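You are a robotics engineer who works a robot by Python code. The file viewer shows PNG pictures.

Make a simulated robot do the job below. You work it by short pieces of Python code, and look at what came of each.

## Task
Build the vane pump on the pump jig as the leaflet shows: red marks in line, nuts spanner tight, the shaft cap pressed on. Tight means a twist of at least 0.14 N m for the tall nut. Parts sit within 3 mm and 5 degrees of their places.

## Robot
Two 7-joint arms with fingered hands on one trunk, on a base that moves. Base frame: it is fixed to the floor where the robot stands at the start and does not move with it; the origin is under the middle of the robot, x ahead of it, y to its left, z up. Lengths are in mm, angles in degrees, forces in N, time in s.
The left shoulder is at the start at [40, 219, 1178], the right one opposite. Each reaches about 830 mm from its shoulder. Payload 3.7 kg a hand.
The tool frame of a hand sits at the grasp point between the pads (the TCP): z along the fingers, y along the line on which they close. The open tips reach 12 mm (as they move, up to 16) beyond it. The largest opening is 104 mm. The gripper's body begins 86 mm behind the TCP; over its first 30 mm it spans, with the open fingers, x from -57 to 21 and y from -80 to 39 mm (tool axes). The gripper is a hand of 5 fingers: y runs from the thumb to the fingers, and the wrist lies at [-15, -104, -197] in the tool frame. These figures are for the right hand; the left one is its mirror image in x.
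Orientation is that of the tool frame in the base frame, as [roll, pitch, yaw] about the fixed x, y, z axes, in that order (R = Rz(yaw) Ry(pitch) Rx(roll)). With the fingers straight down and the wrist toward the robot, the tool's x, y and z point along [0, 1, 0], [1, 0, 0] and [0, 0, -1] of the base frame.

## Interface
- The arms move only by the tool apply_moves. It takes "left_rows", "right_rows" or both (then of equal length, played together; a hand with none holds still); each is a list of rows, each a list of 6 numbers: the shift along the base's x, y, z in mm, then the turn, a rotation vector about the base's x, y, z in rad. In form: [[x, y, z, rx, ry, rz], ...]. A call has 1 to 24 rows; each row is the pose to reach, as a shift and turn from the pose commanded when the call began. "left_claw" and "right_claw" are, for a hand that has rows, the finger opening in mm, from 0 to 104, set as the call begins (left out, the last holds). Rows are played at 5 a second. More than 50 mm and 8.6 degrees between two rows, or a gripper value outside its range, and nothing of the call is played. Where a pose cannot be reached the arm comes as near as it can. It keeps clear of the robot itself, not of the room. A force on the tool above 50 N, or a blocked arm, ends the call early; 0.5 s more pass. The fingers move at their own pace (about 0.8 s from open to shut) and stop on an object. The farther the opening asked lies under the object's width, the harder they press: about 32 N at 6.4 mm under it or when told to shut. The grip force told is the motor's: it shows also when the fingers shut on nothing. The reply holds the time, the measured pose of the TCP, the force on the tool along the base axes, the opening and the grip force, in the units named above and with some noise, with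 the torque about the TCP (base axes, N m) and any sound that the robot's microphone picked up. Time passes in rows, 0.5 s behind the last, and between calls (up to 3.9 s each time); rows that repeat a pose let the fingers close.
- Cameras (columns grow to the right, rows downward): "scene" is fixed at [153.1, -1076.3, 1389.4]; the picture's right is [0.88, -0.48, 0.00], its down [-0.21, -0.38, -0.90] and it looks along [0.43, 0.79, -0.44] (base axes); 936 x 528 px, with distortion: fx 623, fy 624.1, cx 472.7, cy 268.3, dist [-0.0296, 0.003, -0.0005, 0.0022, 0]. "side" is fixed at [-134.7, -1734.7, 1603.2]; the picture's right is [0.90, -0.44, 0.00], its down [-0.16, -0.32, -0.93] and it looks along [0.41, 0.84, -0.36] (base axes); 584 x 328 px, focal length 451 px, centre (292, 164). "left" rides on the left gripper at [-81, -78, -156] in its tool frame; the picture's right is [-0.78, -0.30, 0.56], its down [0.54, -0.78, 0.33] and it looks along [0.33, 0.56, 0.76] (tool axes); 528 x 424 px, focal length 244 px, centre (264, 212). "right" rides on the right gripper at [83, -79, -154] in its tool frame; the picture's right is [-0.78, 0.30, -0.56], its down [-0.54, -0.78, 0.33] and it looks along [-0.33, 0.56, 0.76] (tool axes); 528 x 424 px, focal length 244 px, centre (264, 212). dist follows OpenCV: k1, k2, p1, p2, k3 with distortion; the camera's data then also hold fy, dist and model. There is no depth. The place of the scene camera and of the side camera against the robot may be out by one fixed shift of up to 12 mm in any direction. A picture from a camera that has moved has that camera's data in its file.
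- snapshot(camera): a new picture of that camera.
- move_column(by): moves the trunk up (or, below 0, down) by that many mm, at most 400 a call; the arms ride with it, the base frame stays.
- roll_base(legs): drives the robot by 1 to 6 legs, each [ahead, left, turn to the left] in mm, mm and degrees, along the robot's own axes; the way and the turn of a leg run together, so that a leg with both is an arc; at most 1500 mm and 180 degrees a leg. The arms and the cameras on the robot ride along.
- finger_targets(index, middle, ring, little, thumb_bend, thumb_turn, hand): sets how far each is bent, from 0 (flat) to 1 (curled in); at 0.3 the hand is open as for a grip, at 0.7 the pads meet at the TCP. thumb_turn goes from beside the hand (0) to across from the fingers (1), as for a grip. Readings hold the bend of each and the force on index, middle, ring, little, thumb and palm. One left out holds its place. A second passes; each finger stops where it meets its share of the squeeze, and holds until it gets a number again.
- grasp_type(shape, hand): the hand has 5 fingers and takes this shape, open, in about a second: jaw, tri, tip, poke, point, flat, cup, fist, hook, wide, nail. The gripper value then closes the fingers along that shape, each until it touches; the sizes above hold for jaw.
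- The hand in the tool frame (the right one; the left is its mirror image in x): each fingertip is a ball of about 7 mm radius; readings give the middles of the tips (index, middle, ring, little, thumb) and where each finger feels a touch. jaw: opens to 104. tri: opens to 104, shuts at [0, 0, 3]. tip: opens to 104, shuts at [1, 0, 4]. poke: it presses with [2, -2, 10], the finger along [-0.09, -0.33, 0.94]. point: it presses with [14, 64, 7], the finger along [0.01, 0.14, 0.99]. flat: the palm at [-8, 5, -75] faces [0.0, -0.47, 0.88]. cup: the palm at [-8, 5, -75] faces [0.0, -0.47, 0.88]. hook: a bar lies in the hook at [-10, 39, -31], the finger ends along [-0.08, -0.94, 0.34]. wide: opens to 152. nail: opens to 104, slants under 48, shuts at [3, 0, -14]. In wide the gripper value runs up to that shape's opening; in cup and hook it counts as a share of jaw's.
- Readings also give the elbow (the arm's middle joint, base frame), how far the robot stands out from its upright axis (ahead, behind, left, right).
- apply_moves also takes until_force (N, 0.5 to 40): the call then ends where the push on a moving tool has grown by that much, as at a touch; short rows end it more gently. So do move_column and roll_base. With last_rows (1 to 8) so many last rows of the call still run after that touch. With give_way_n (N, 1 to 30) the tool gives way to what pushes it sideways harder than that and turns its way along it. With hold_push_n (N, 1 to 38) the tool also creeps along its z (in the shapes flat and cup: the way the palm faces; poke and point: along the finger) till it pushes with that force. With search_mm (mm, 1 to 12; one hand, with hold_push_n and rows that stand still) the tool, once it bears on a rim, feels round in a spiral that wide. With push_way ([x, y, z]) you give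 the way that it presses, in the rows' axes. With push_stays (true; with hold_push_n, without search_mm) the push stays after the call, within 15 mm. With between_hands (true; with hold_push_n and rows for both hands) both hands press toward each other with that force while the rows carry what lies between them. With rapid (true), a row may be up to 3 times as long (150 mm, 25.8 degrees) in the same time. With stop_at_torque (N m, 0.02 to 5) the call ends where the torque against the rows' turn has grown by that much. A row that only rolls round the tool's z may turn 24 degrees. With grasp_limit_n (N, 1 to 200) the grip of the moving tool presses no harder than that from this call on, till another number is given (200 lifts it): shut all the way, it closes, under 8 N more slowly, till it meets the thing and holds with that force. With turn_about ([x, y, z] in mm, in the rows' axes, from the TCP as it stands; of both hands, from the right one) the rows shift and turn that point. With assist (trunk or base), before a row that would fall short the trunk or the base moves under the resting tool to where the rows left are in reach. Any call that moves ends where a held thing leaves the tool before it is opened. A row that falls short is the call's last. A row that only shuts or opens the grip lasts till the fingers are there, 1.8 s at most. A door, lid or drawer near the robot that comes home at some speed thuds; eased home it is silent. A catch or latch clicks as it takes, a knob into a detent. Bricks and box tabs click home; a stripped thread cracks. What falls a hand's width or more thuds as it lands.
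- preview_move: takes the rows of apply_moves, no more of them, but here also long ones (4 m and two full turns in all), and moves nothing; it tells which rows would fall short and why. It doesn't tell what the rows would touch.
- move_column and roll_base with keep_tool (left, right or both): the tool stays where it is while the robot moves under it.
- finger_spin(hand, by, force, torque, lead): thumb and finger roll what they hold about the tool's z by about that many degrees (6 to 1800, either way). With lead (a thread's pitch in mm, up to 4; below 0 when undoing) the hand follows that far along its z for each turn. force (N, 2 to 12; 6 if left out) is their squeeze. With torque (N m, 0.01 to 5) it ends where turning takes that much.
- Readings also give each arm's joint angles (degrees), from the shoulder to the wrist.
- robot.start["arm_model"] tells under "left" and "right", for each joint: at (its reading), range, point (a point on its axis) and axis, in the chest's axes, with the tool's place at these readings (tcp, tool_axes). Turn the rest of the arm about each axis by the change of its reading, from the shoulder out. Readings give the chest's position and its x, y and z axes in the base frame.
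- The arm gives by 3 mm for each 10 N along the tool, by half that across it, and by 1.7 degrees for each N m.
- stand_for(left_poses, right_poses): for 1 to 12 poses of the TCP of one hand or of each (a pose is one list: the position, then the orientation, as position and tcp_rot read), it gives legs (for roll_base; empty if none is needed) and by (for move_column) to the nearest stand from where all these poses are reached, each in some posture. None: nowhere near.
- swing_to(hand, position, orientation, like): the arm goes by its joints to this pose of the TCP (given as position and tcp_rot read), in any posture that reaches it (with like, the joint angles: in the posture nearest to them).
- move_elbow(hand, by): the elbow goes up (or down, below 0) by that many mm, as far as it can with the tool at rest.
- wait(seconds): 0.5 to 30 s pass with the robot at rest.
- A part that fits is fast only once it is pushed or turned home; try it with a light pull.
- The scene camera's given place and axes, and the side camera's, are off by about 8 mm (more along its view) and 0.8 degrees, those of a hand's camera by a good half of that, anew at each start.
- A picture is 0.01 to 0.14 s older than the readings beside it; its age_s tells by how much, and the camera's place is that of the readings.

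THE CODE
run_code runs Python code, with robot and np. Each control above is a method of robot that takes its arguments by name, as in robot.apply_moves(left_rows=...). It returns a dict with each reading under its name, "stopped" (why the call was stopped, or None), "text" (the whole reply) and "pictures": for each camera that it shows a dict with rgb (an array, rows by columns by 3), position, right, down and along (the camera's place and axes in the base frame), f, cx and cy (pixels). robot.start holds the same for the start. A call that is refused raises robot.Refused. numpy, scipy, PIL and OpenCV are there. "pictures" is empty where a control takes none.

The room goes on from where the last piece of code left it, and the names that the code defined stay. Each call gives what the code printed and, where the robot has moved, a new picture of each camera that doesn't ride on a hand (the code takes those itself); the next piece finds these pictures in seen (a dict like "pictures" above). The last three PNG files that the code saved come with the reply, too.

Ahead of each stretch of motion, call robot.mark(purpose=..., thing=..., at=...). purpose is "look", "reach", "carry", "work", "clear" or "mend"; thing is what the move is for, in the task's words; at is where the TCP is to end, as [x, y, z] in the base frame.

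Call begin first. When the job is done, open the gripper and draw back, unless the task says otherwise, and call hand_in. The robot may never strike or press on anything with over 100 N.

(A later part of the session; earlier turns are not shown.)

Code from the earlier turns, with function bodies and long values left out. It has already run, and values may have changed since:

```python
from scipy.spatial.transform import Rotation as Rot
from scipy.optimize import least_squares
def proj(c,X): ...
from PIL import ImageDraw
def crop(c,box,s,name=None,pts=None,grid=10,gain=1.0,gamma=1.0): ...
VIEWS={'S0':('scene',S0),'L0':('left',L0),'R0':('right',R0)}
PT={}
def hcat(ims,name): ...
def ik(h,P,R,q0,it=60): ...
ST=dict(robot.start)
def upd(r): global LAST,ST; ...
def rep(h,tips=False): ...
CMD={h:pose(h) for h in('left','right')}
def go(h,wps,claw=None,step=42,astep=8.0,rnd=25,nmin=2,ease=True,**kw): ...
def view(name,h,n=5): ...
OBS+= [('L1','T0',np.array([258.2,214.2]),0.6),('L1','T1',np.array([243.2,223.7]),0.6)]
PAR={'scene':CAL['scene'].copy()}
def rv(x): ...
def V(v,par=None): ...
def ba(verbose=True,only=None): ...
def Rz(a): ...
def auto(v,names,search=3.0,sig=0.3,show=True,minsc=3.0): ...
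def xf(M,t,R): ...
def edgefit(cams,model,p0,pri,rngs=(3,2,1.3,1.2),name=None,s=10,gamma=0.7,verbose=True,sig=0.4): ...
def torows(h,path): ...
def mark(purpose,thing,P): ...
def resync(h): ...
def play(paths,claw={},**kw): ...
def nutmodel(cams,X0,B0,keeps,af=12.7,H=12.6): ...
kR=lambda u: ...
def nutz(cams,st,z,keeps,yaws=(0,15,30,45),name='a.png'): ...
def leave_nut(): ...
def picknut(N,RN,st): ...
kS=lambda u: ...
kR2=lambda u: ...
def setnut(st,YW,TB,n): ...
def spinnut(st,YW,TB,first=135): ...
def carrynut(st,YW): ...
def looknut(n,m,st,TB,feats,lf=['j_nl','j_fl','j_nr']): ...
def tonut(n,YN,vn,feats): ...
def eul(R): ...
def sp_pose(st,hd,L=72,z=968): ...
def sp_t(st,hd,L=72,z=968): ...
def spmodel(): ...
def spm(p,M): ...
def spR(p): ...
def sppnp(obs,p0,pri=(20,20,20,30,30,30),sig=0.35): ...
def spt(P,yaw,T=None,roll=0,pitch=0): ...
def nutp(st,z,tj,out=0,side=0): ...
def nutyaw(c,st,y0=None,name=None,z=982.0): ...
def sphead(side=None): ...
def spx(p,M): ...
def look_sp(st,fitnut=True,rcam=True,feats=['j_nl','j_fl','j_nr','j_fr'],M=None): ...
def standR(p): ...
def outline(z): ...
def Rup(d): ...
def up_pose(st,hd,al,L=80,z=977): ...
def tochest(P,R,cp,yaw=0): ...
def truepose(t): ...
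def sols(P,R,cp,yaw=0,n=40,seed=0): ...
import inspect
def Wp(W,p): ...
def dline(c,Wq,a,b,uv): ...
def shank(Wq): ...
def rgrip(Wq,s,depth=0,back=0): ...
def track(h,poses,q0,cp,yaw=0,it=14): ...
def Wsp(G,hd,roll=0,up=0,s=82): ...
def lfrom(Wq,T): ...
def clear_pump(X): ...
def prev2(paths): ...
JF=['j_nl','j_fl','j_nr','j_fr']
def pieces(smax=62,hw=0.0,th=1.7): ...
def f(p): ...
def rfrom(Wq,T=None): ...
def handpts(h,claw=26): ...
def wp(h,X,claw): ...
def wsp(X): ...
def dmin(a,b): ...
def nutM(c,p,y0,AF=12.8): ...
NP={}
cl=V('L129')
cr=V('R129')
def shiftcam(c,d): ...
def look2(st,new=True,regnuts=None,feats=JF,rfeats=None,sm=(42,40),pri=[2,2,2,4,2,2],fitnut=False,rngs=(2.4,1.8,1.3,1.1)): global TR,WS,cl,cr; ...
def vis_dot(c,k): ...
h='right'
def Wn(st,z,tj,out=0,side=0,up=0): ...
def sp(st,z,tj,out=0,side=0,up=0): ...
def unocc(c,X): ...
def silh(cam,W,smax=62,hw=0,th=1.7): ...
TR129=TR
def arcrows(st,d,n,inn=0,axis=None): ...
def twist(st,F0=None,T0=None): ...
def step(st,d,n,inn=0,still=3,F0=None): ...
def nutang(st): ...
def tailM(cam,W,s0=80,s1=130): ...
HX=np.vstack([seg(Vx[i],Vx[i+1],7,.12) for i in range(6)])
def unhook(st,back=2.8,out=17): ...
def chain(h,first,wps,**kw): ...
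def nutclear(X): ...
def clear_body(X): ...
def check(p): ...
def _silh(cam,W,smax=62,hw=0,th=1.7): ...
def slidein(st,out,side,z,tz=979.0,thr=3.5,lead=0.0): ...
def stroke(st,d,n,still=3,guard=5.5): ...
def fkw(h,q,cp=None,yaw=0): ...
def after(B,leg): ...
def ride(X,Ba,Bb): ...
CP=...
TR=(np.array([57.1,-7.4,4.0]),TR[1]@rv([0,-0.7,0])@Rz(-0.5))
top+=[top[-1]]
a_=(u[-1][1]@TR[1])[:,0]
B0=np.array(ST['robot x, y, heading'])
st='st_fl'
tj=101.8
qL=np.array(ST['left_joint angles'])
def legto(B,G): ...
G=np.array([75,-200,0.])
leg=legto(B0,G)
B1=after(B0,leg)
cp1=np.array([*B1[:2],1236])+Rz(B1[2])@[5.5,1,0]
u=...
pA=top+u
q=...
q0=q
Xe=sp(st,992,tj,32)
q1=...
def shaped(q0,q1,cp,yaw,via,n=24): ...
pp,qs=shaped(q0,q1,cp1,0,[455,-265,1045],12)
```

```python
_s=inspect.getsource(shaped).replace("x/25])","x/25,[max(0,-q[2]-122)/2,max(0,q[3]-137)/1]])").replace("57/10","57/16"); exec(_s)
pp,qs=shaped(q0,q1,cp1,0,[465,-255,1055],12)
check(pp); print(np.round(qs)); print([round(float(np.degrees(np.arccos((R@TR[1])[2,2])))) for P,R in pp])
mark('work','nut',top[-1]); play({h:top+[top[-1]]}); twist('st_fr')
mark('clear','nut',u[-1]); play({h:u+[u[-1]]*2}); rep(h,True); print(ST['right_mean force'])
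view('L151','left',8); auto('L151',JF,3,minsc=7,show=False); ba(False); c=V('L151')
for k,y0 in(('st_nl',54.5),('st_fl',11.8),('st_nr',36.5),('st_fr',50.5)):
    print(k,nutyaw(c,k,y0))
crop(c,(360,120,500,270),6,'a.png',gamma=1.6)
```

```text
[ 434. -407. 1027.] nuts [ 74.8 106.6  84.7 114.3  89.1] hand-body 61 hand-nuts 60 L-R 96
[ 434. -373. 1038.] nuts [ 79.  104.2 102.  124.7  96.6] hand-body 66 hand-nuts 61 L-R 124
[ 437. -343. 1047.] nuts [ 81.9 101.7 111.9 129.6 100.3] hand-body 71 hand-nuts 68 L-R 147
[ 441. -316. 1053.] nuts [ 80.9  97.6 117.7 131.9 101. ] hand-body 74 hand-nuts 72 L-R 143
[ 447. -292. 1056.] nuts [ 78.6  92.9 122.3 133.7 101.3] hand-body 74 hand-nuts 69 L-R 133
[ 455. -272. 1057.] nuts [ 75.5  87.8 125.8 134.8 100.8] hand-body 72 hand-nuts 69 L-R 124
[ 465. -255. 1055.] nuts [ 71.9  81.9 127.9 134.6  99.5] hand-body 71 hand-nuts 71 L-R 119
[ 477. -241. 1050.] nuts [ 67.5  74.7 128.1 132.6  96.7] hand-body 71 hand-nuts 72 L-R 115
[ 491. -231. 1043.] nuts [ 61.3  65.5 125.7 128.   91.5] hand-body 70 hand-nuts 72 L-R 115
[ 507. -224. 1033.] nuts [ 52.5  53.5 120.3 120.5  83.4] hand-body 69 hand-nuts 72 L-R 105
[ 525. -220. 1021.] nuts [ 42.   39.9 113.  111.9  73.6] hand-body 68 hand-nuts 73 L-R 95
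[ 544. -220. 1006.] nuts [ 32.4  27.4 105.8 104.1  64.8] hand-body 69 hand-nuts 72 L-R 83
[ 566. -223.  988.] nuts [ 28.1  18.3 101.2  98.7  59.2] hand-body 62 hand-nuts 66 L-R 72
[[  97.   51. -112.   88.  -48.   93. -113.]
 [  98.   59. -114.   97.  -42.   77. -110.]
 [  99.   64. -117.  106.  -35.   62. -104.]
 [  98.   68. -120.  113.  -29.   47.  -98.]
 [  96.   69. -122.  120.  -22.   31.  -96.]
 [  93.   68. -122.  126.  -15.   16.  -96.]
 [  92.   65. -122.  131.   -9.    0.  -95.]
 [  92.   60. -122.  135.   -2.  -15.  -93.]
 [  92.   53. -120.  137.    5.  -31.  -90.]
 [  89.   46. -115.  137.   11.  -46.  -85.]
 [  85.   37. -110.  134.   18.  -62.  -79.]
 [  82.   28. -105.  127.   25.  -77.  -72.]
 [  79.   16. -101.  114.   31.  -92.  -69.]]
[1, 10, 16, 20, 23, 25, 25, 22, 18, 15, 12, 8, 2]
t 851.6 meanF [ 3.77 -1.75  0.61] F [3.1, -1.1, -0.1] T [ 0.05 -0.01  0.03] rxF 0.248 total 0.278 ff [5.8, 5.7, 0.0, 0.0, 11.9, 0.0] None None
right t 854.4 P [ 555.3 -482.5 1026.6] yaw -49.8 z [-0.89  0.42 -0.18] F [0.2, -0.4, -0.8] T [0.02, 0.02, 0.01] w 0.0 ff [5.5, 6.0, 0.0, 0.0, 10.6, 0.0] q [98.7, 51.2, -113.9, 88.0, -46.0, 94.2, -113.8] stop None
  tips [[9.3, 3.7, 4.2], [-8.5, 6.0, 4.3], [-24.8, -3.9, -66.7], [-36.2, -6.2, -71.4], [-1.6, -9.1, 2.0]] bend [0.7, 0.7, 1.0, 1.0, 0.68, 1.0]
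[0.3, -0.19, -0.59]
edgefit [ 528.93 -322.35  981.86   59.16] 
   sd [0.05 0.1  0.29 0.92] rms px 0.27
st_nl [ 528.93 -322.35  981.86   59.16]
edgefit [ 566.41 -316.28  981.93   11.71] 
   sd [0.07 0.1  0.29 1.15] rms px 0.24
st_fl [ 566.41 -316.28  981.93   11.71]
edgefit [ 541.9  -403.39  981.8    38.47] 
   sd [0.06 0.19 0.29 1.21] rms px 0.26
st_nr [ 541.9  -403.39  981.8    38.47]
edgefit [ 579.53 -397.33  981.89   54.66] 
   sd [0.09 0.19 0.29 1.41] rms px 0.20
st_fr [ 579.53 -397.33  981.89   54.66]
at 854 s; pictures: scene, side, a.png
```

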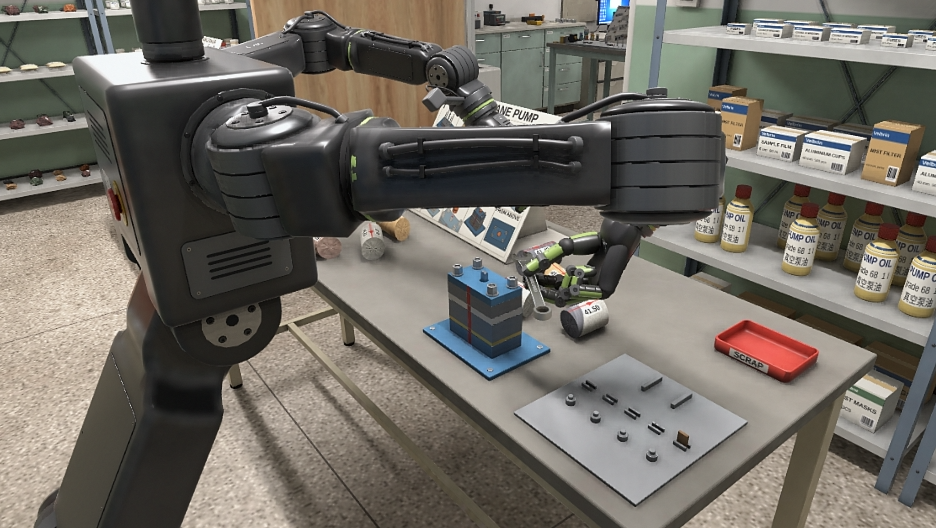

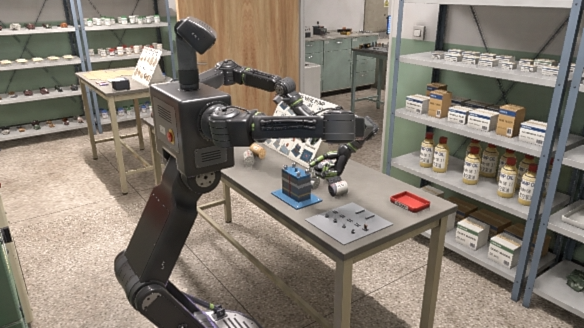

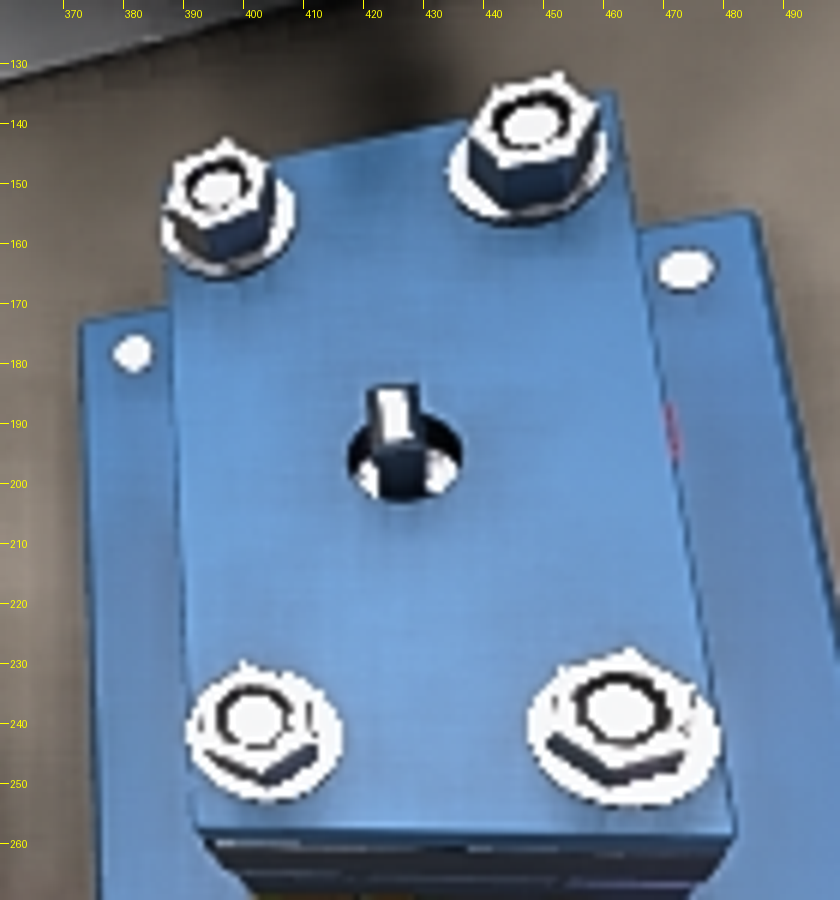

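```python
for k,y0 in(('st_nl',59.2),('st_fl',11.7),('st_nr',38.5),('st_fr',54.7)): NP[k][3]=y0
mark('carry','spanner',ride(CMD[h],B0,B1))
upd(robot.roll_base(legs=[leg],keep_tool='left')); resync('left'); resync('right'); rep('right',True); rep('left'); print(ST['robot x, y, heading'],ST['chest position'])
CP=np.array(ST['chest position']); HD=ST['robot x, y, heading'][2]
q0=np.array(ST['right_joint angles']); tj=101.7; Xe=sp(st,987,tj,28)
q1,e,m=ik('right',*tochest(Xe[0],Xe[1],CP,HD),[79,16,-101,114,31,-92,-69],it=8)
pp,qs=shaped(q0,q1,CP,HD,[465,-255,1055],120)
d0=CMD[h][0]-pp[0][0]; pp=[(P+d0*(1-k/120),R) for k,(P,R) in enumerate(pp)]
cost=np.cumsum([0]+[max(np.linalg.norm(b[0]-a[0])/35,np.degrees(Rot.from_matrix(b[1]@a[1].T).magnitude())/8.0) for a,b in zip(pp,pp[1:])]); print(cost[-1],d0)
v=np.ones(24); v[0]=.6; v[-3:]=[.85,.55,.25]; s_=np.cumsum(v)/v.sum()*cost[-1]
p=[pp[int(np.argmin(np.abs(cost-x)))] for x in s_]; p[-1]=Xe
prv=CMD[h]
for X_ in p: print('%.0f/%.1f'%(np.linalg.norm(X_[0]-prv[0]),np.degrees(Rot.from_matrix(X_[1]@prv[1].T).magnitude())),end=' '); prv=X_
r=robot.preview_move(right_rows=torows(h,p)); print(len(p),r['text'][:300])
```

```text
right t 858.6 P [ 431.8 -411.4 1026.3] yaw -57.4 z [-0.82  0.54 -0.18] F [-0.4, -0.2, -0.9] T [-0.02, 0.02, 0.04] w 0.4 ff [6.0, 5.9, 0.0, 0.0, 10.9, 0.0] q [98.8, 51.3, -113.8, 88.3, -46.0, 94.2, -113.6] stop None
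  tips [[9.3, 3.7, 4.2], [-10.2, 5.9, 4.4], [-24.8, -3.9, -66.7], [-36.2, -6.2, -71.4], [-1.6, -9.1, 2.0]] bend [0.7, 0.7, 1.0, 1.0, 0.68, 1.0]
left t 858.6 P [ 649.1 -275.2 1043.9] yaw -52.3 z [-0.   -0.01 -1.  ] F [-0.7, 0.4, 0.3] T [0.0, -0.01, -0.01] w 24.5 ff [0.0, 0.1, 0.1, 0.0, 0.1, 0.0] q [96.6, 11.2, -97.2, 71.6, 92.4, -49.5, 9.7] stop None
[75.1, -197.9, 0.1] [79.9, -202.1, 1225.9]
20.57947106597661 [ 6.63  1.97 -7.58]
11/4.5 14/6.7 14/6.8 16/8.8 12/7.2 12/7.0 11/6.6 13/7.5 15/8.5 11/6.2 15/7.7 16/7.9 13/6.7 14/7.8 15/7.6 11/7.3 10/6.5 13/8.0 12/7.3 12/7.8 11/6.6 11/7.0 6/3.8 3/2.0 24 every row is in reach
right fingertips at the last pose, as now bent (base frame): [[565.0, -239.0, 984.0], [567.0, -220.0, 984.0], [500.0, -200.0, 1004.0], [497.0, -187.0, 1008.0], [565.0, -230.0, 998.0]]
at 859 s; pictures: scene, side
```

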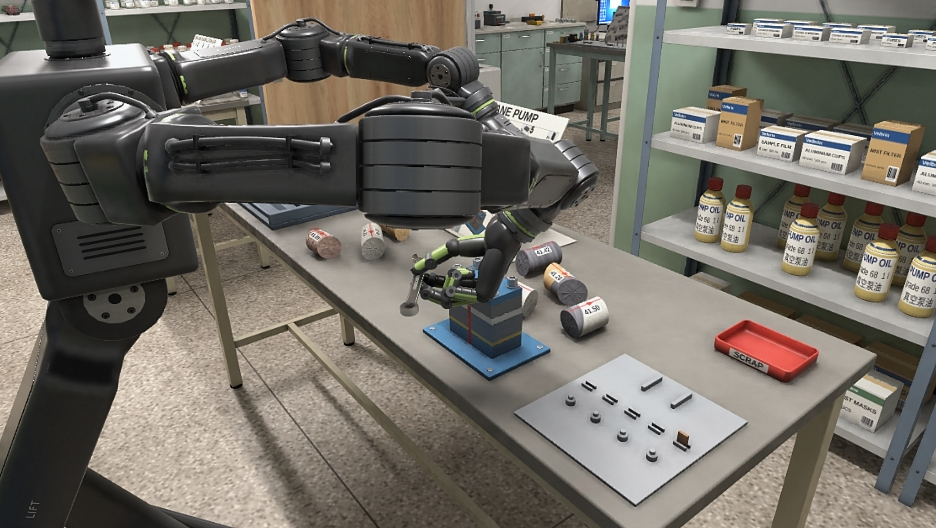

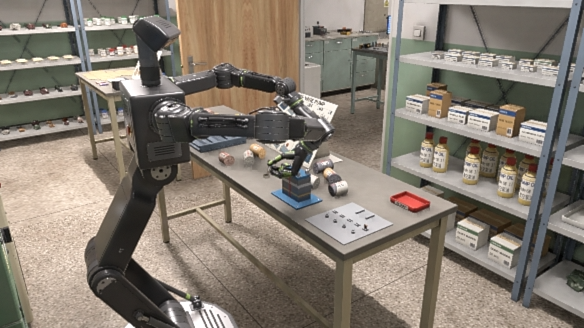

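```python
def resample(pp,n=None,step=35,astep=7.8):
    cost=np.cumsum([0]+[max(np.linalg.norm(b[0]-a[0])/step,np.degrees(Rot.from_matrix(b[1]@a[1].T).magnitude())/astep,1e-9) for a,b in zip(pp,pp[1:])])
    n=n or int(np.ceil(cost[-1]+1.8)); v=np.ones(n); v[0]=.6; v[-3:]=[.85,.55,.25]; out=[]
    for x in np.cumsum(v)/v.sum()*cost[-1]:
        i=min(len(pp)-2,np.searchsorted(cost,x)-1); f=np.clip((x-cost[i])/(cost[i+1]-cost[i]),0,1); a,b=pp[i],pp[i+1]
        out.append((a[0]+(b[0]-a[0])*f,Rot.from_rotvec(Rot.from_matrix(b[1]@a[1].T).as_rotvec()*f).as_matrix()@a[1]))
    return out
p=resample([CMD[h]]+pp[6:-1:6]+[Xe],24)
r=robot.preview_move(right_rows=torows(h,p)); print(len(p),r['text'][:60])
if r['text'].startswith('every row'):
    mark('reach','nut',Xe); play({h:p}); rep(h,True); print(ST['right_touch'],ST['right_elbow'])
    look2(st,regnuts=['st_fl','st_nl'],pri=[2,2,2,1.,1.5,1.5],rngs=(2.8,2.0,1.4,1.1),fitnut=True)
```

```text
24 every row is in reach
right fingertips at the last pose, as 
right t 864.5 P [ 561.6 -229.7  989.3] yaw 141.0 z [ 0.99 -0.09 -0.13] F [-0.4, -0.7, -1.0] T [-0.02, 0.02, 0.0] w 0.1 ff [5.8, 5.6, 0.0, 0.0, 10.7, 0.0] q [92.6, 12.9, -115.0, 117.1, 37.0, -85.3, -55.6] stop None
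  tips [[7.7, 3.8, 4.1], [-10.2, 5.9, 4.4], [-24.8, -3.9, -66.7], [-36.2, -6.2, -71.4], [-1.6, -9.1, 2.0]] bend [0.7, 0.7, 1.0, 1.0, 0.69, 1.0]
[[7.9, -0.5, 2.9], [-10.3, 2.3, 4.1], None, None, [-0.6, -3.5, 2.6]] [429.0, -475.0, 1237.6]
nut yaw [13.35]
R151 shift [[-0.06, -0.23, 0.05], [0.4, -0.43, 0.67]] dq [ 1.56  0.89 -0.8  -3.03 -3.7   0.53] 
 jaw out 27.99 side -2.22 z 986.88 tj 102.3 up 2.8 roll -3.9 | nut 11.7 diff 0.6 TR [56.1 -6.8  5.6]
 tips [array([47.3,  0.7, -6.8]), array([65.2, -0.2, -8.6]), array([56.3, -0.9,  6.4])]
at 865 s; pictures: scene, side, a.png
```

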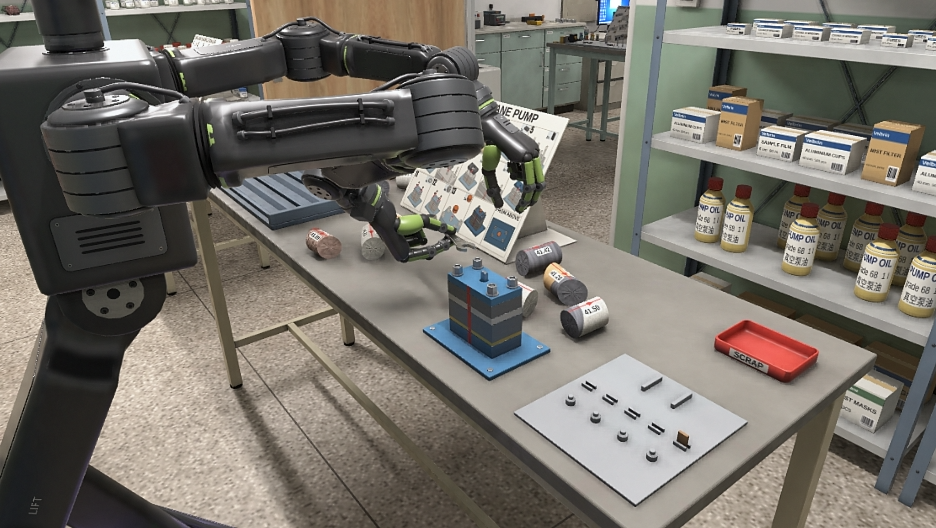

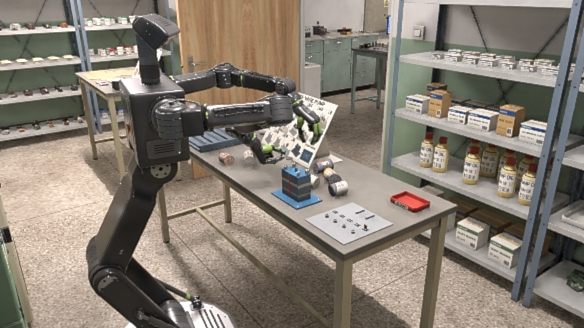

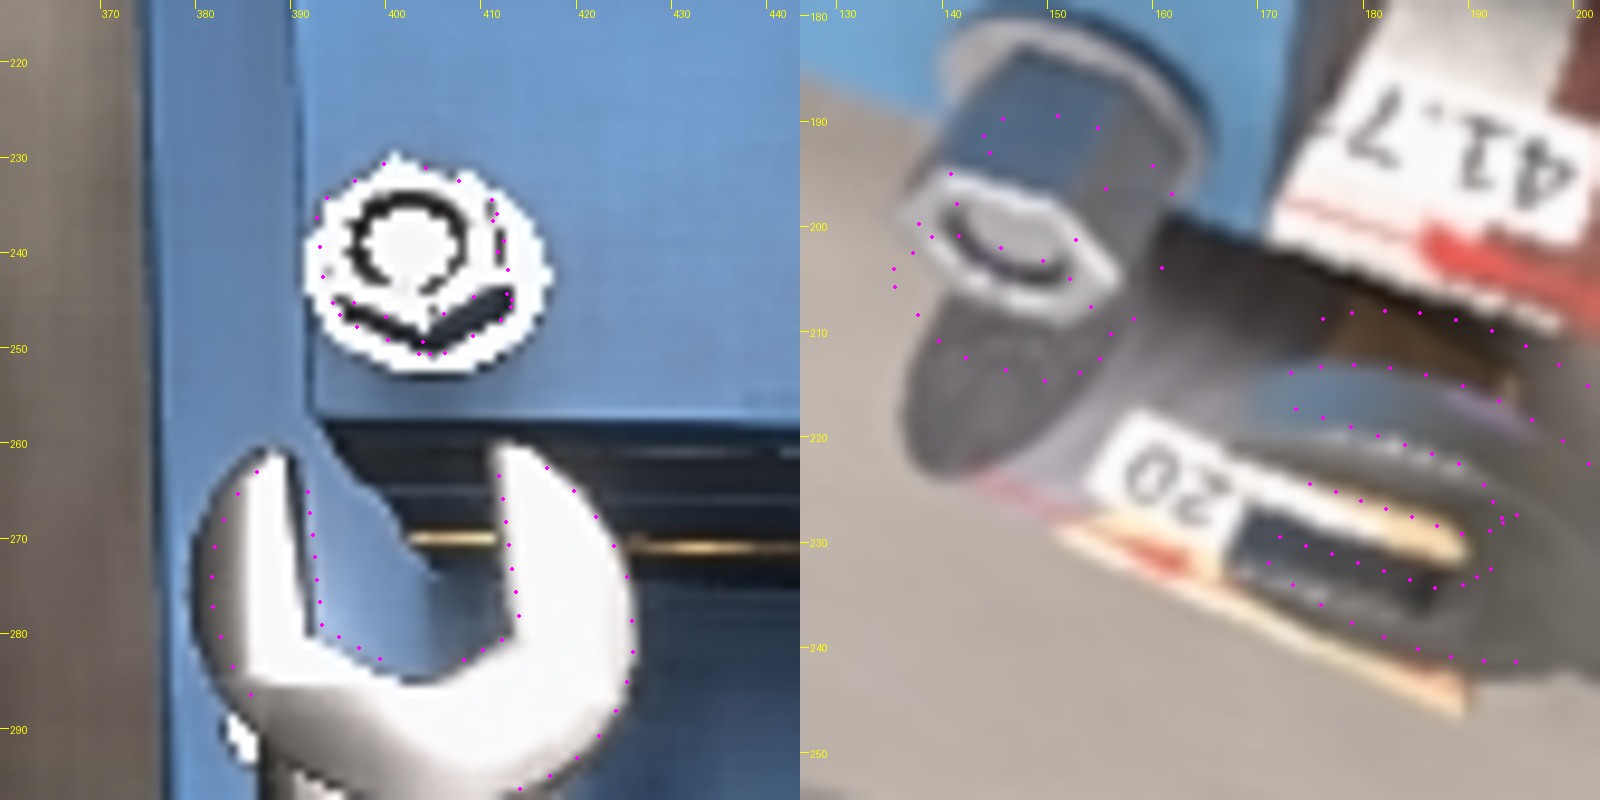

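```python
OBS[:]=[o for o in OBS if o[0]!='R151']
c=V('R151'); print([(k,vis_dot(c,k),proj(c,PT[k])[0]) for k in JF])
PAR['vR151']=np.array([-1.7,-1,-2,0.9,1.2,0.4]); ba(False)
auto('R151',[k for k in JF if vis_dot(c,k)],8,minsc=7,show=True); ba(False); print(PAR['vR151'],[(o[1]) for o in OBS if o[0]=='R151'])
TR=(np.array([56.5,-10.8,3.8]),np.array(TR129[1])@rv([0,5.0,0])@Rz(2.5))
look2(st,new=False,regnuts=['st_fl','st_nl'],pri=[2,2,2,1.,1.5,1.5],rngs=(2.8,2.0,1.4,1.1),fitnut=True)
```

```text
[('j_nl', True, array([247.51,  71.54])), ('j_fl', True, array([219.36, 159.01])), ('j_nr', True, array([ 49.64, -22.81])), ('j_fr', False, array([ 75.49, 103.05]))]
[-4.57 -2.89  6.42  0.47 -1.76  0.91] ['j_nl']
nut yaw [13.08]
R151 shift [[-0.06, -0.23, 0.05], [-0.12, -0.24, -0.15]] dq [ 1.06  0.06 -0.46 -1.35  0.17  0.01] 
 jaw out 29.15 side -2.04 z 994.34 tj 101.6 up -2.5 roll -0.1 | nut 11.7 diff -0.1 TR [ 56.4 -10.5   4.9]
 tips [array([48.7,  0.4, -5.3]), array([66.7, -0.4, -5.1]), array([56.3,  0.3,  8.9])]
at 865 s; pictures: f.png, a.png
```

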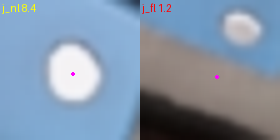

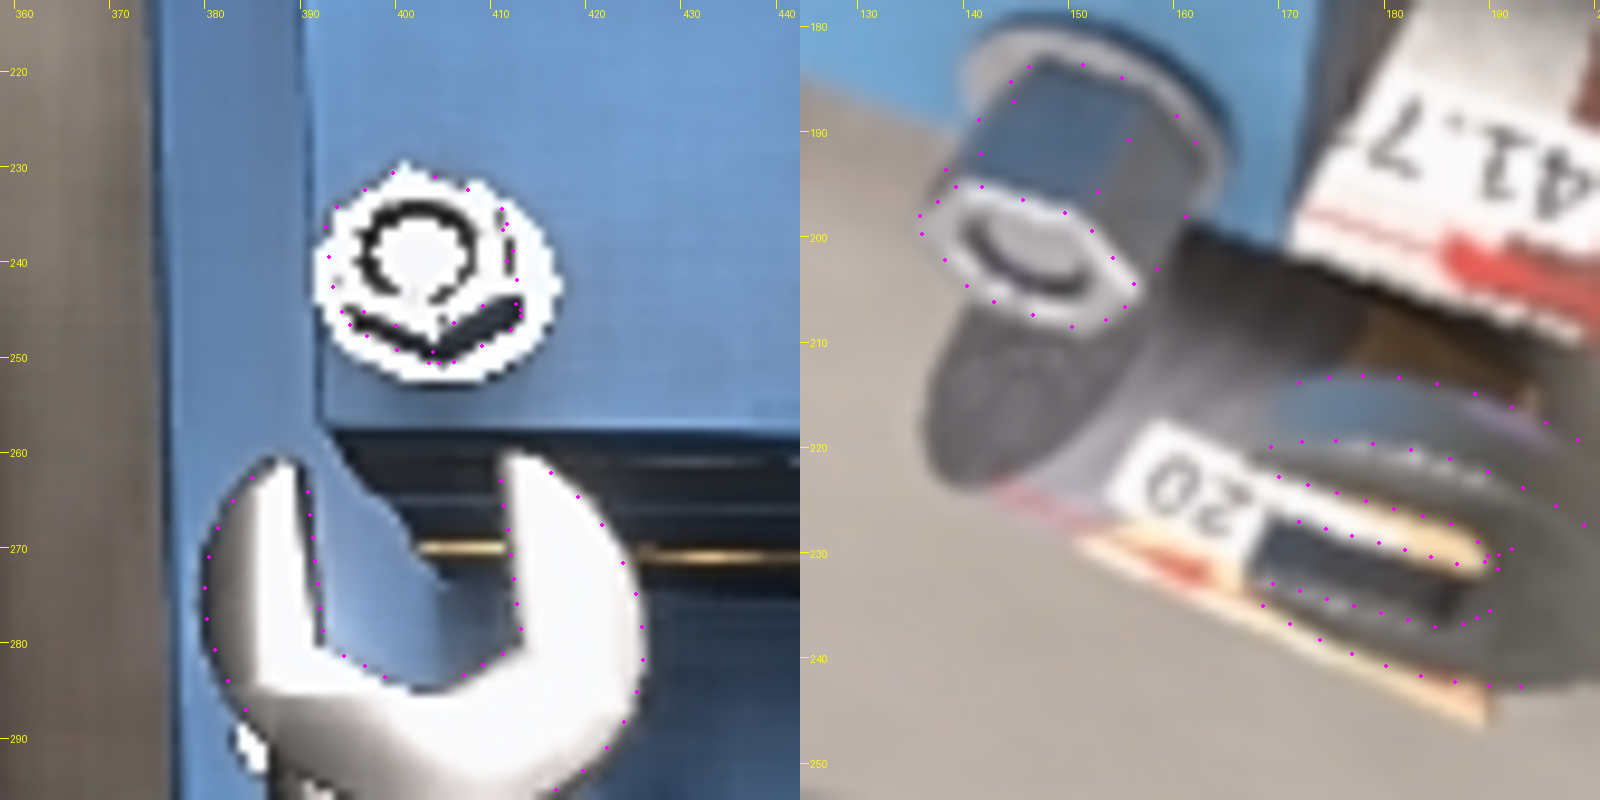

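```python
tj=101.8
X=sp(st,979,tj,15,0)
go(h,[sp(st,980,tj,20.5,0),X],step=6,rnd=3); rep(h)
look2(st,regnuts=['st_nl'],pri=[1,1,1,.6,.8,1],rngs=(2.0,1.4,1.1,1.0))
```

```text
right t 865.8 P [ 564.  -243.7  977.7] yaw 134.5 z [ 0.99 -0.08 -0.14] F [-0.6, 0.3, -0.6] T [-0.02, 0.0, -0.01] w 0.1 ff [5.8, 5.7, 0.0, 0.1, 10.7, 0.0] q [91.5, 16.2, -116.3, 118.4, 33.9, -82.8, -54.7] stop None
R152 shift [[-0.02, -0.29, 0.07], [-0.01, -0.28, -0.02]] dq [-0.01 -0.08  0.07  0.19 -0.33  0.49] 
 jaw out 14.54 side -0.77 z 980.24 tj 102.1 up -0.1 roll 0.1 | nut 11.7 diff 0.4 TR [ 56.4 -10.5   4.9]
 tips [array([48.7, -0.1, -5.6]), array([66.7, -1. , -5.6]), array([56.4, -0.2,  8.5])]
at 866 s; pictures: scene, side, a.png
```

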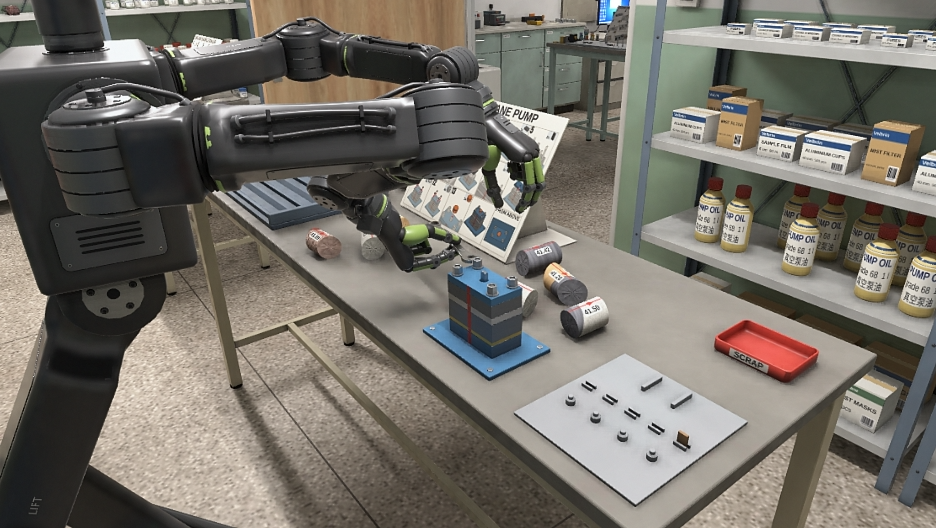

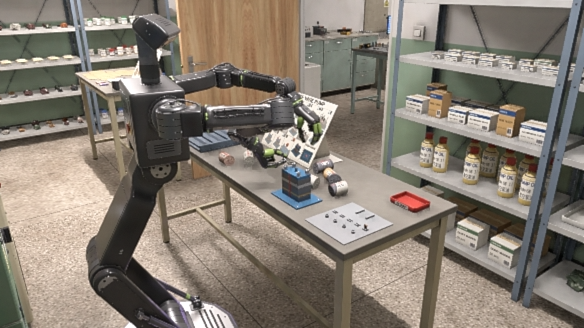

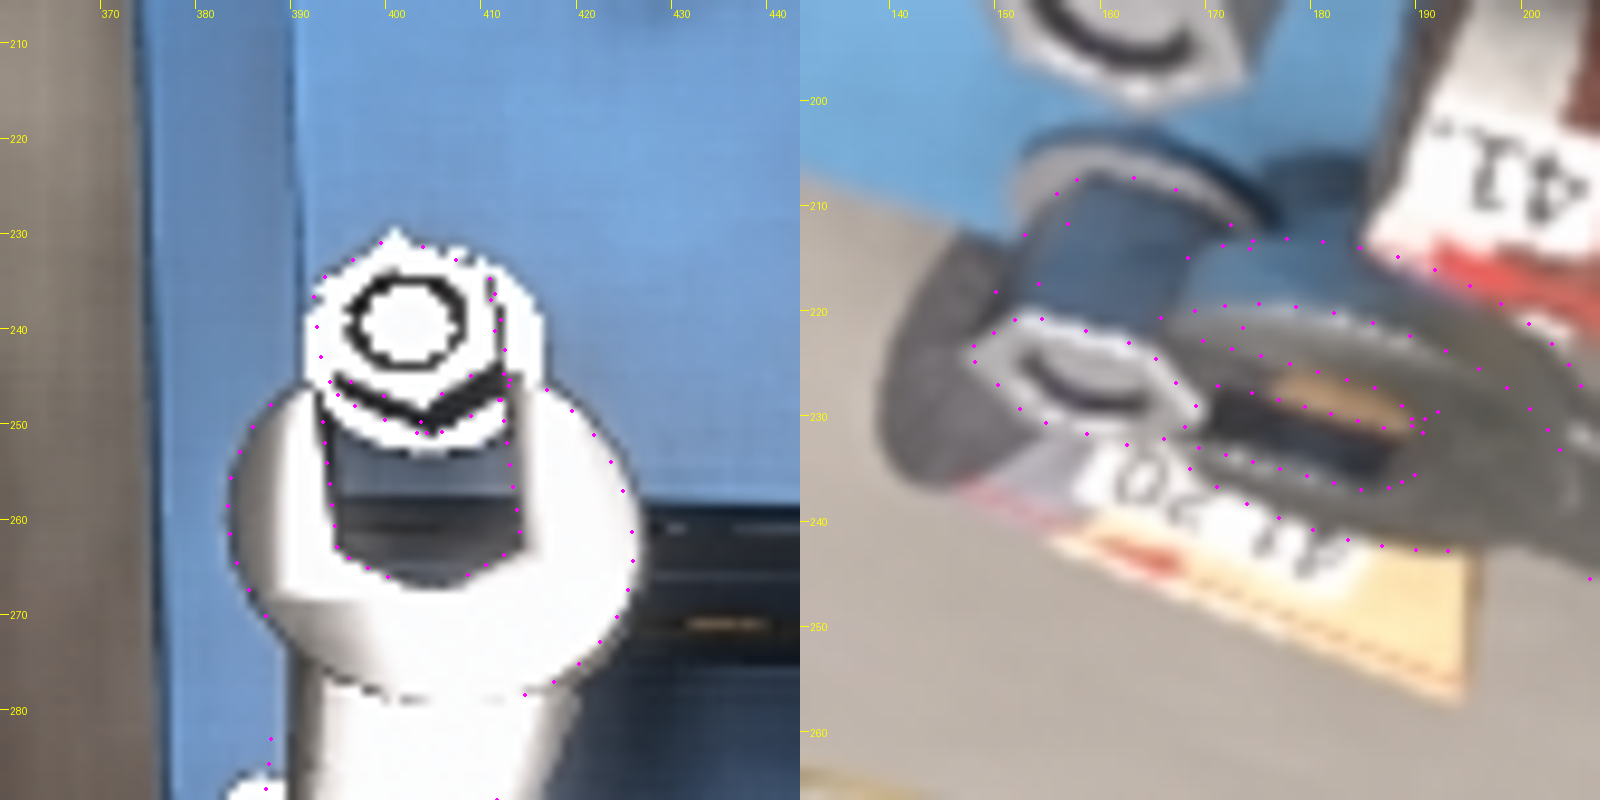

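```python
ok=slidein(st,14.54,-0.4,980.24,979.0)
look2(st,regnuts=['st_nl'],pri=[1,1,1,.6,.8,1],rngs=(1.6,1.3,1.1,1.0))
prev2({h:arcrows(st,24,6)})
```

```text
right t 867.7 P [ 564.4 -257.   975.3] yaw 134.2 z [ 0.99 -0.08 -0.14] F [0.4, 0.6, -0.4] T [0.0, 0.01, 0.0] w 0.1 ff [5.8, 5.7, 0.1, 0.0, 10.6, 0.0] q [91.7, 18.6, -117.2, 119.7, 32.8, -81.8, -55.0] stop None
R153 shift [[-0.13, -0.33, 0.06], [0.02, -0.27, -0.0]] dq [ 0.67 -0.05 -0.18 -0.27 -0.3   0.54] 
 jaw out 1.13 side -0.21 z 978.58 tj 102.7 up 0.1 roll -0.3 | nut 11.7 diff 1.0 TR [ 56.5 -10.5   5.6]
 tips [array([48.7,  0.2, -5.7]), array([66.7, -0.9, -5.7]), array([55.2, -1.2,  7.8])]
every row is in reach
right fingertips at the last pose, as now bent (base frame): [[588.0, -270.0, 970.0], [597.0, -254.0, 970.0], [544.0, -209.0, 992.0], [546.0, -197.0, 996.0], [593.0, -264.0, 984.0]]
at 868 s; pictures: scene, side, a.png
```

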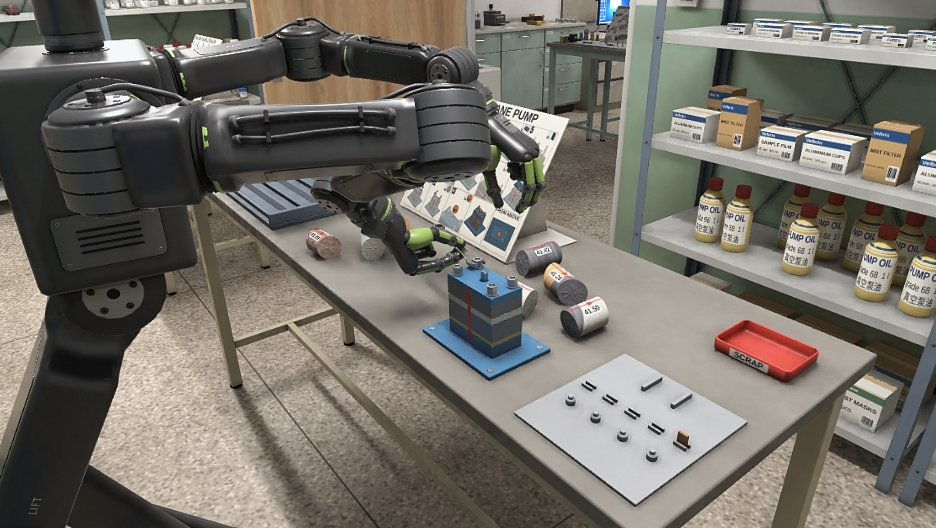

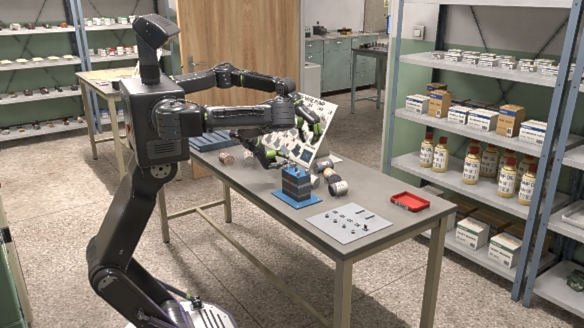

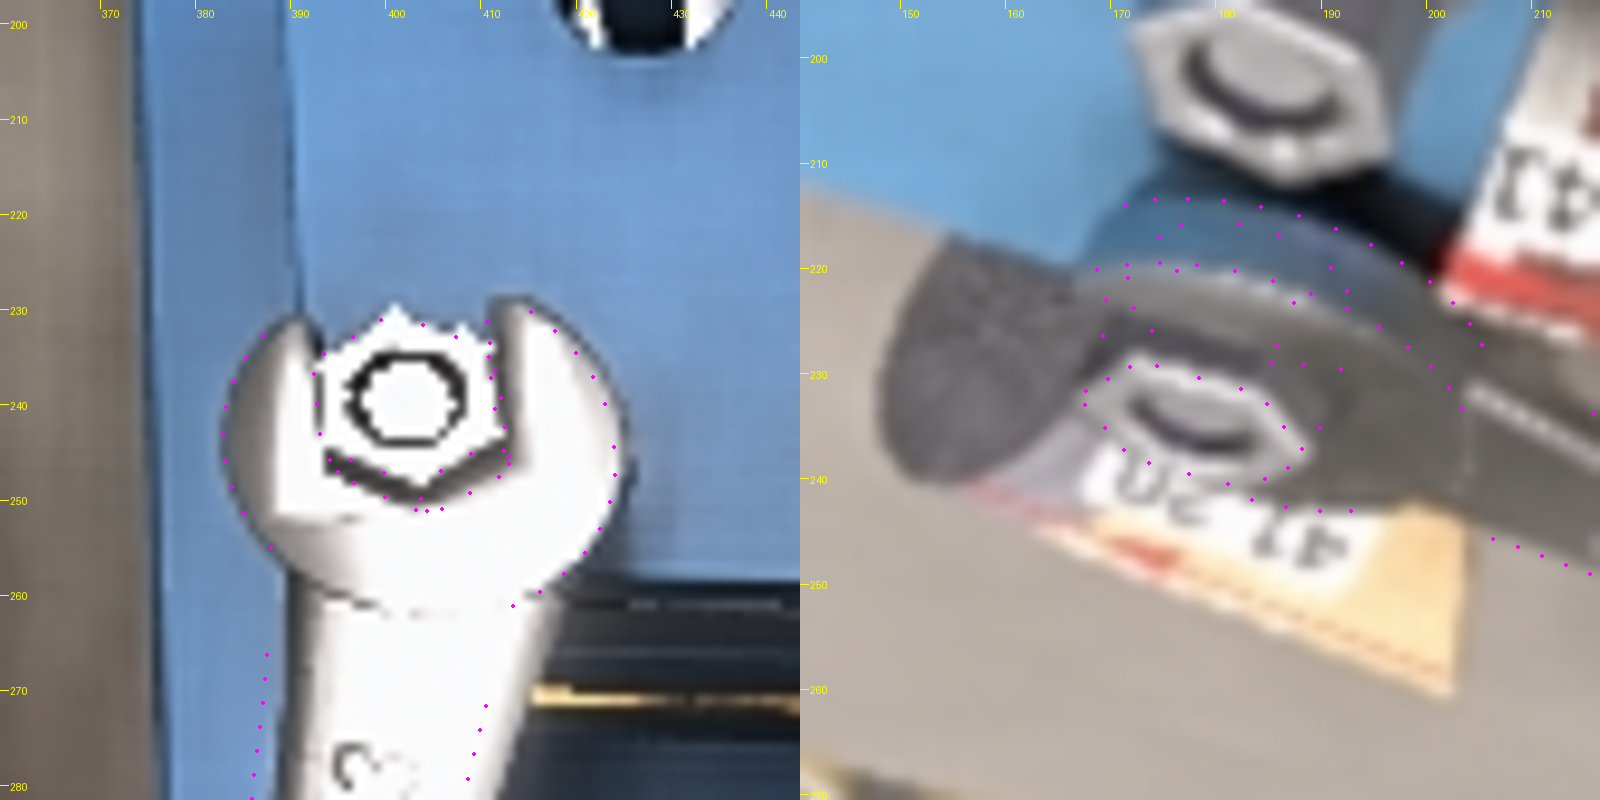

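```python
mark('work','nut',arcrows(st,13,1)[-1])
a=stroke(st,13,4,still=6); rep(h,True); print(ST['right_touch'],ST['right_elbow'])
look2(st,regnuts=['st_nl'],pri=[1,1,1,.6,.8,1],rngs=(1.8,1.3,1.1,1.0))
for y0 in(2,6,10): print(edgefit([cl,cr],lambda p,i:xf(HX,NP[st][:3],Rz(p[0])),[y0],[10],rngs=(1.5,1.2,1),gamma=2,verbose=False))
```

```text
t 869.9 meanF [-3.85  0.08 -0.19] F [-3.6, -0.1, 0.1] T [-0.03  0.01  0.01] rxF 0.222 total 0.232 ff [5.8, 7.2, 0.1, 0.0, 12.6, 0.1] None None
right t 869.9 P [ 575.8 -258.1  975.2] yaw 120.7 z [ 0.94 -0.3  -0.14] F [-3.6, -0.1, 0.1] T [-0.03, 0.01, 0.01] w 0.1 ff [5.8, 7.2, 0.1, 0.0, 12.6, 0.1] q [89.3, 12.9, -113.2, 111.0, 39.2, -89.3, -49.8] stop None
  tips [[7.7, 3.8, 4.1], [-10.2, 5.9, 4.4], [-24.8, -3.9, -66.7], [-36.2, -6.2, -71.4], [-1.2, -8.4, 2.2]] bend [0.7, 0.7, 1.0, 1.0, 0.69, 1.0]
[[7.8, 0.3, 2.5], [-9.2, 2.1, 3.1], None, None, [-1.4, -3.3, 2.6]] [431.3, -470.5, 1216.2]
R154 shift [[-0.07, -0.33, 0.07], [-0.15, -0.22, -0.22]] dq [0.71 0.38 0.6  0.87 0.49 0.81] 
 jaw out 1.69 side 0.96 z 978.70 tj 90.4 up 0.2 roll 0.8 | nut 11.7 diff -11.3 TR [ 55.8 -11.1   6. ]
 tips [array([48.2, -0.1, -5.9]), array([66.2, -1.4, -5.8]), array([55.5, -0.3,  7.5])]
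[4.62]
[4.86]
[5.07]
at 870 s; pictures: scene, side, a.png
```

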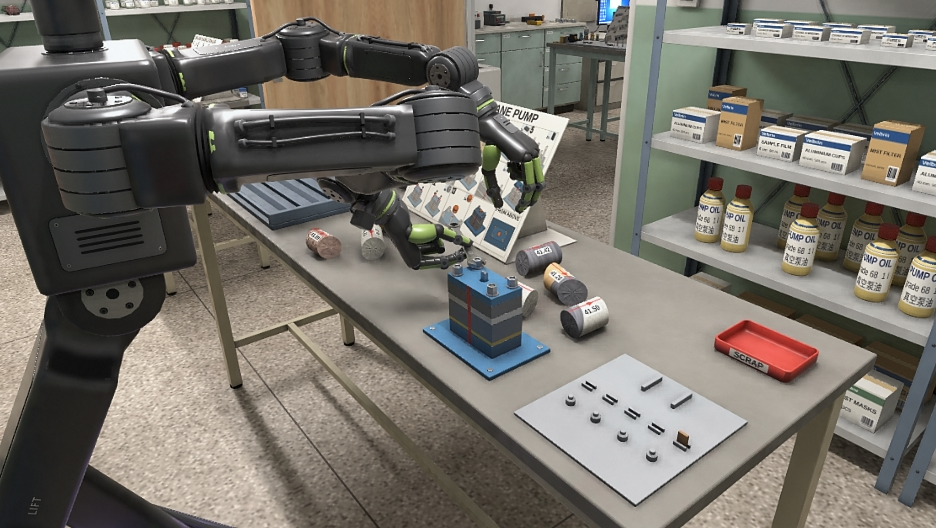

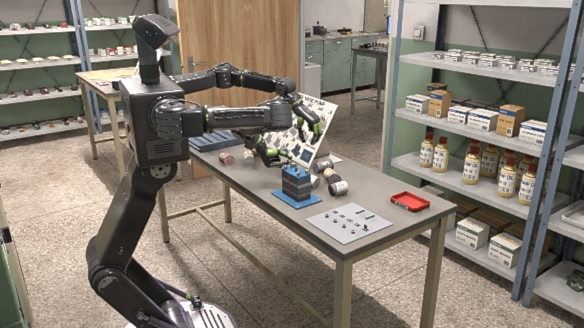

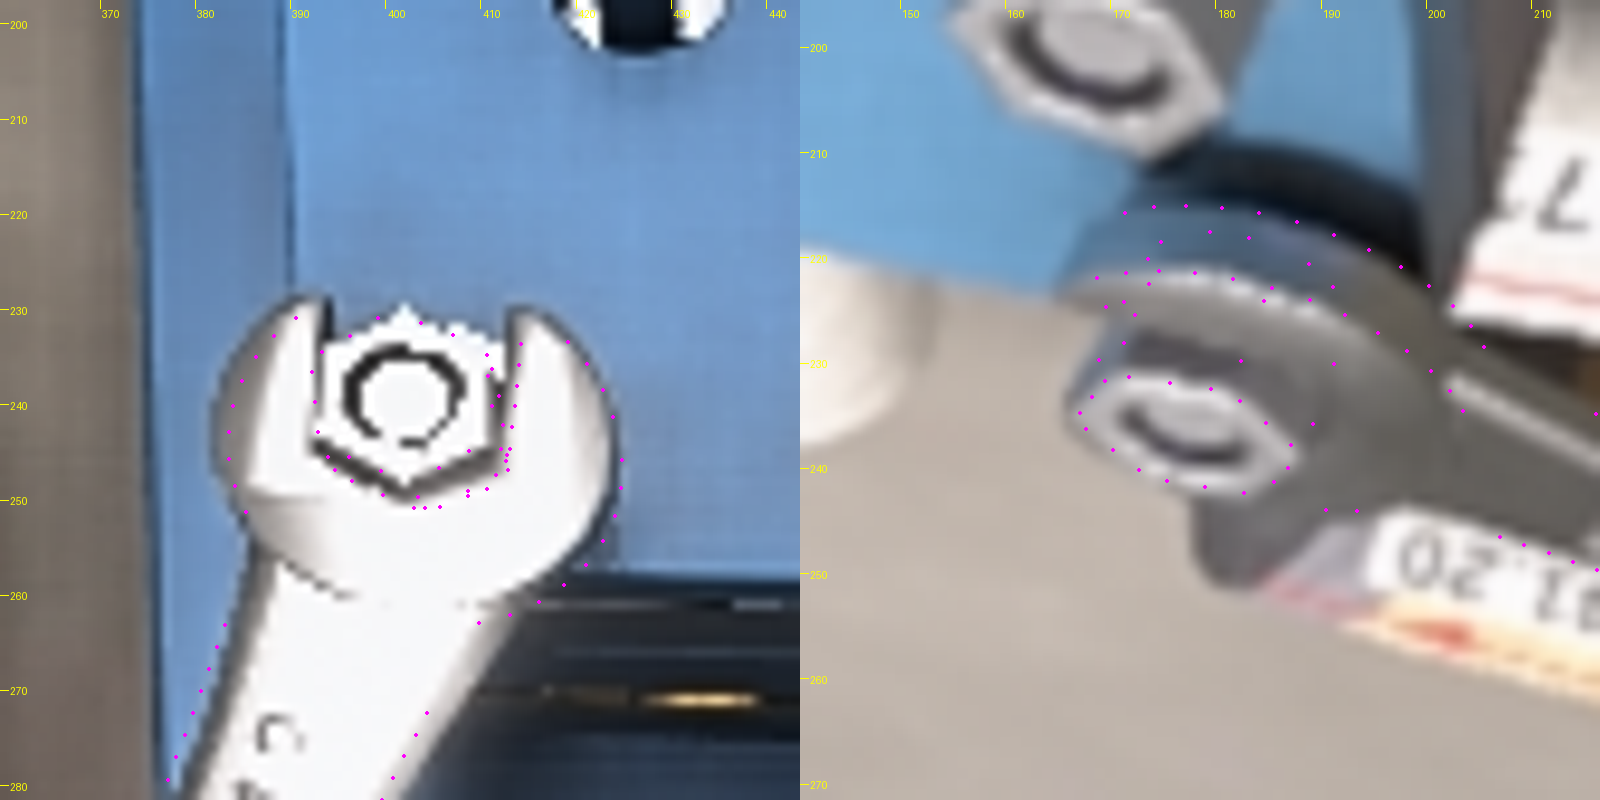

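```python
NP['st_fl'][3]=4.8
C0=np.array([780,540,868.]); cand=[]
for v in VIEWS:
    try: c=V(v)
    except Exception as e: continue
    if (C0-c['position'])@c['along']<50: continue
    u=proj(c,C0)[0]; H,W_=c['rgb'].shape[:2]
    if not(10<u[0]<W_-10 and 10<u[1]<H-10): continue
    r=26; b=c['rgb'][max(0,int(u[1])-r):int(u[1])+r,max(0,int(u[0])-r):int(u[0])+r]
    m=(b[...,0]>130)&(b[...,0]>1.7*b[...,1])&(b[...,1]>1.35*b[...,2])
    cand.append((int(m.sum()),v,np.round(np.linalg.norm(C0-c['position'])),np.round(u)))
cand.sort(key=lambda t:t[2]); print(cand[:30])
ims=[]
for n,v,d,u in [c for c in cand if c[0]>3][:6]:
    c=V(v); u=u.astype(int); im=crop(c,(u[0]-35,u[1]-35,u[0]+35,u[1]+35),6,pts=proj(c,C0)); ImageDraw.Draw(im).text((30,30),v,fill=(255,255,255)); ims.append(im)
hcat(ims[:3],'a.png'); 
if len(ims)>3: hcat(ims[3:],'b.png')
```

```text
[(0, 'L3', np.float64(815.0), array([ 61., 188.])), (0, 'L4', np.float64(827.0), array([ 82., 196.])), (0, 'L1', np.float64(829.0), array([ 84., 203.])), (0, 'L45', np.float64(852.0), array([ 65., 209.])), (0, 'L44', np.float64(853.0), array([ 68., 209.])), (0, 'L67', np.float64(874.0), array([ 44., 232.])), (0, 'L68', np.float64(874.0), array([ 44., 243.])), (0, 'L0', np.float64(901.0), array([140., 260.])), (0, 'R151', np.float64(940.0), array([470., 348.])), (0, 'L7', np.float64(946.0), array([ 13., 329.])), (0, 'R138', np.float64(946.0), array([466., 357.])), (0, 'R152', np.float64(952.0), array([470., 344.])), (0, 'R137', np.float64(955.0), array([490., 364.])), (0, 'R153', np.float64(963.0), array([473., 345.])), (0, 'R136', np.float64(969.0), array([449., 362.])), (0, 'R135', np.float64(982.0), array([412., 358.])), (0, 'R134', np.float64(1006.0), array([349., 352.])), (0, 'L5', np.float64(1010.0), array([ 65., 284.])),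 (0, 'R65', np.float64(1016.0), array([423., 140.])), (0, 'R70', np.float64(1017.0), array([368.,  56.])), (0, 'R129', np.float64(1018.0), array([280., 342.])), (0, 'R64', np.float64(1020.0), array([418., 142.])), (0, 'R69', np.float64(1020.0), array([366.,  59.])), (0, 'R133', np.float64(1020.0), array([314., 346.])), (0, 'R68', np.float64(1022.0), array([363.,  61.])), (0, 'R85', np.float64(1024.0), array([416., 143.])), (0, 'R86', np.float64(1024.0), array([417., 142.])), (0, 'R130', np.float64(1024.0), array([283., 342.])), (0, 'R84', np.float64(1025.0), array([416., 144.])), (0, 'R131', np.float64(1025.0), array([281., 341.]))]
Traceback (most recent call last):
  File "code331", line 16, in <module>
    hcat(ims[:3],'a.png');
    ~~~~^^^^^^^^^^^^^^^^^
  File "code6", line 26, in hcat
    W=sum(i.width for i in ims);H=max(i.height for i in ims);o=Image.new('RGB',(W,H));x=0
                                  ~~~^^^^^^^^^^^^^^^^^^^^^^^
ValueError: max() iterable argument is empty
at 870 s; pictures: none, as the robot has not moved
```

```python
view('Sx','scene',12); view('Sdx','side',12)
ims=[]
for v in ['L3','L1','L0','L45','R129','R65','R70','S0']:
    c=V(v); u=proj(c,C0)[0].astype(int); im=crop(c,(u[0]-38,u[1]-38,u[0]+38,u[1]+38),6,pts=proj(c,C0)); ImageDraw.Draw(im).text((30,30),v,fill=(255,255,255)); ims.append(im)
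hcat(ims[:4],'a.png'); hcat(ims[4:],'b.png')
crop(V('S0'),(200,120,500,290),6,'c.png',pts=proj(V('S0'),C0))
VIEWS.pop('Sx'); VIEWS.pop('Sdx')
```

```text
at 870 s; pictures: a.png, b.png, c.png
```

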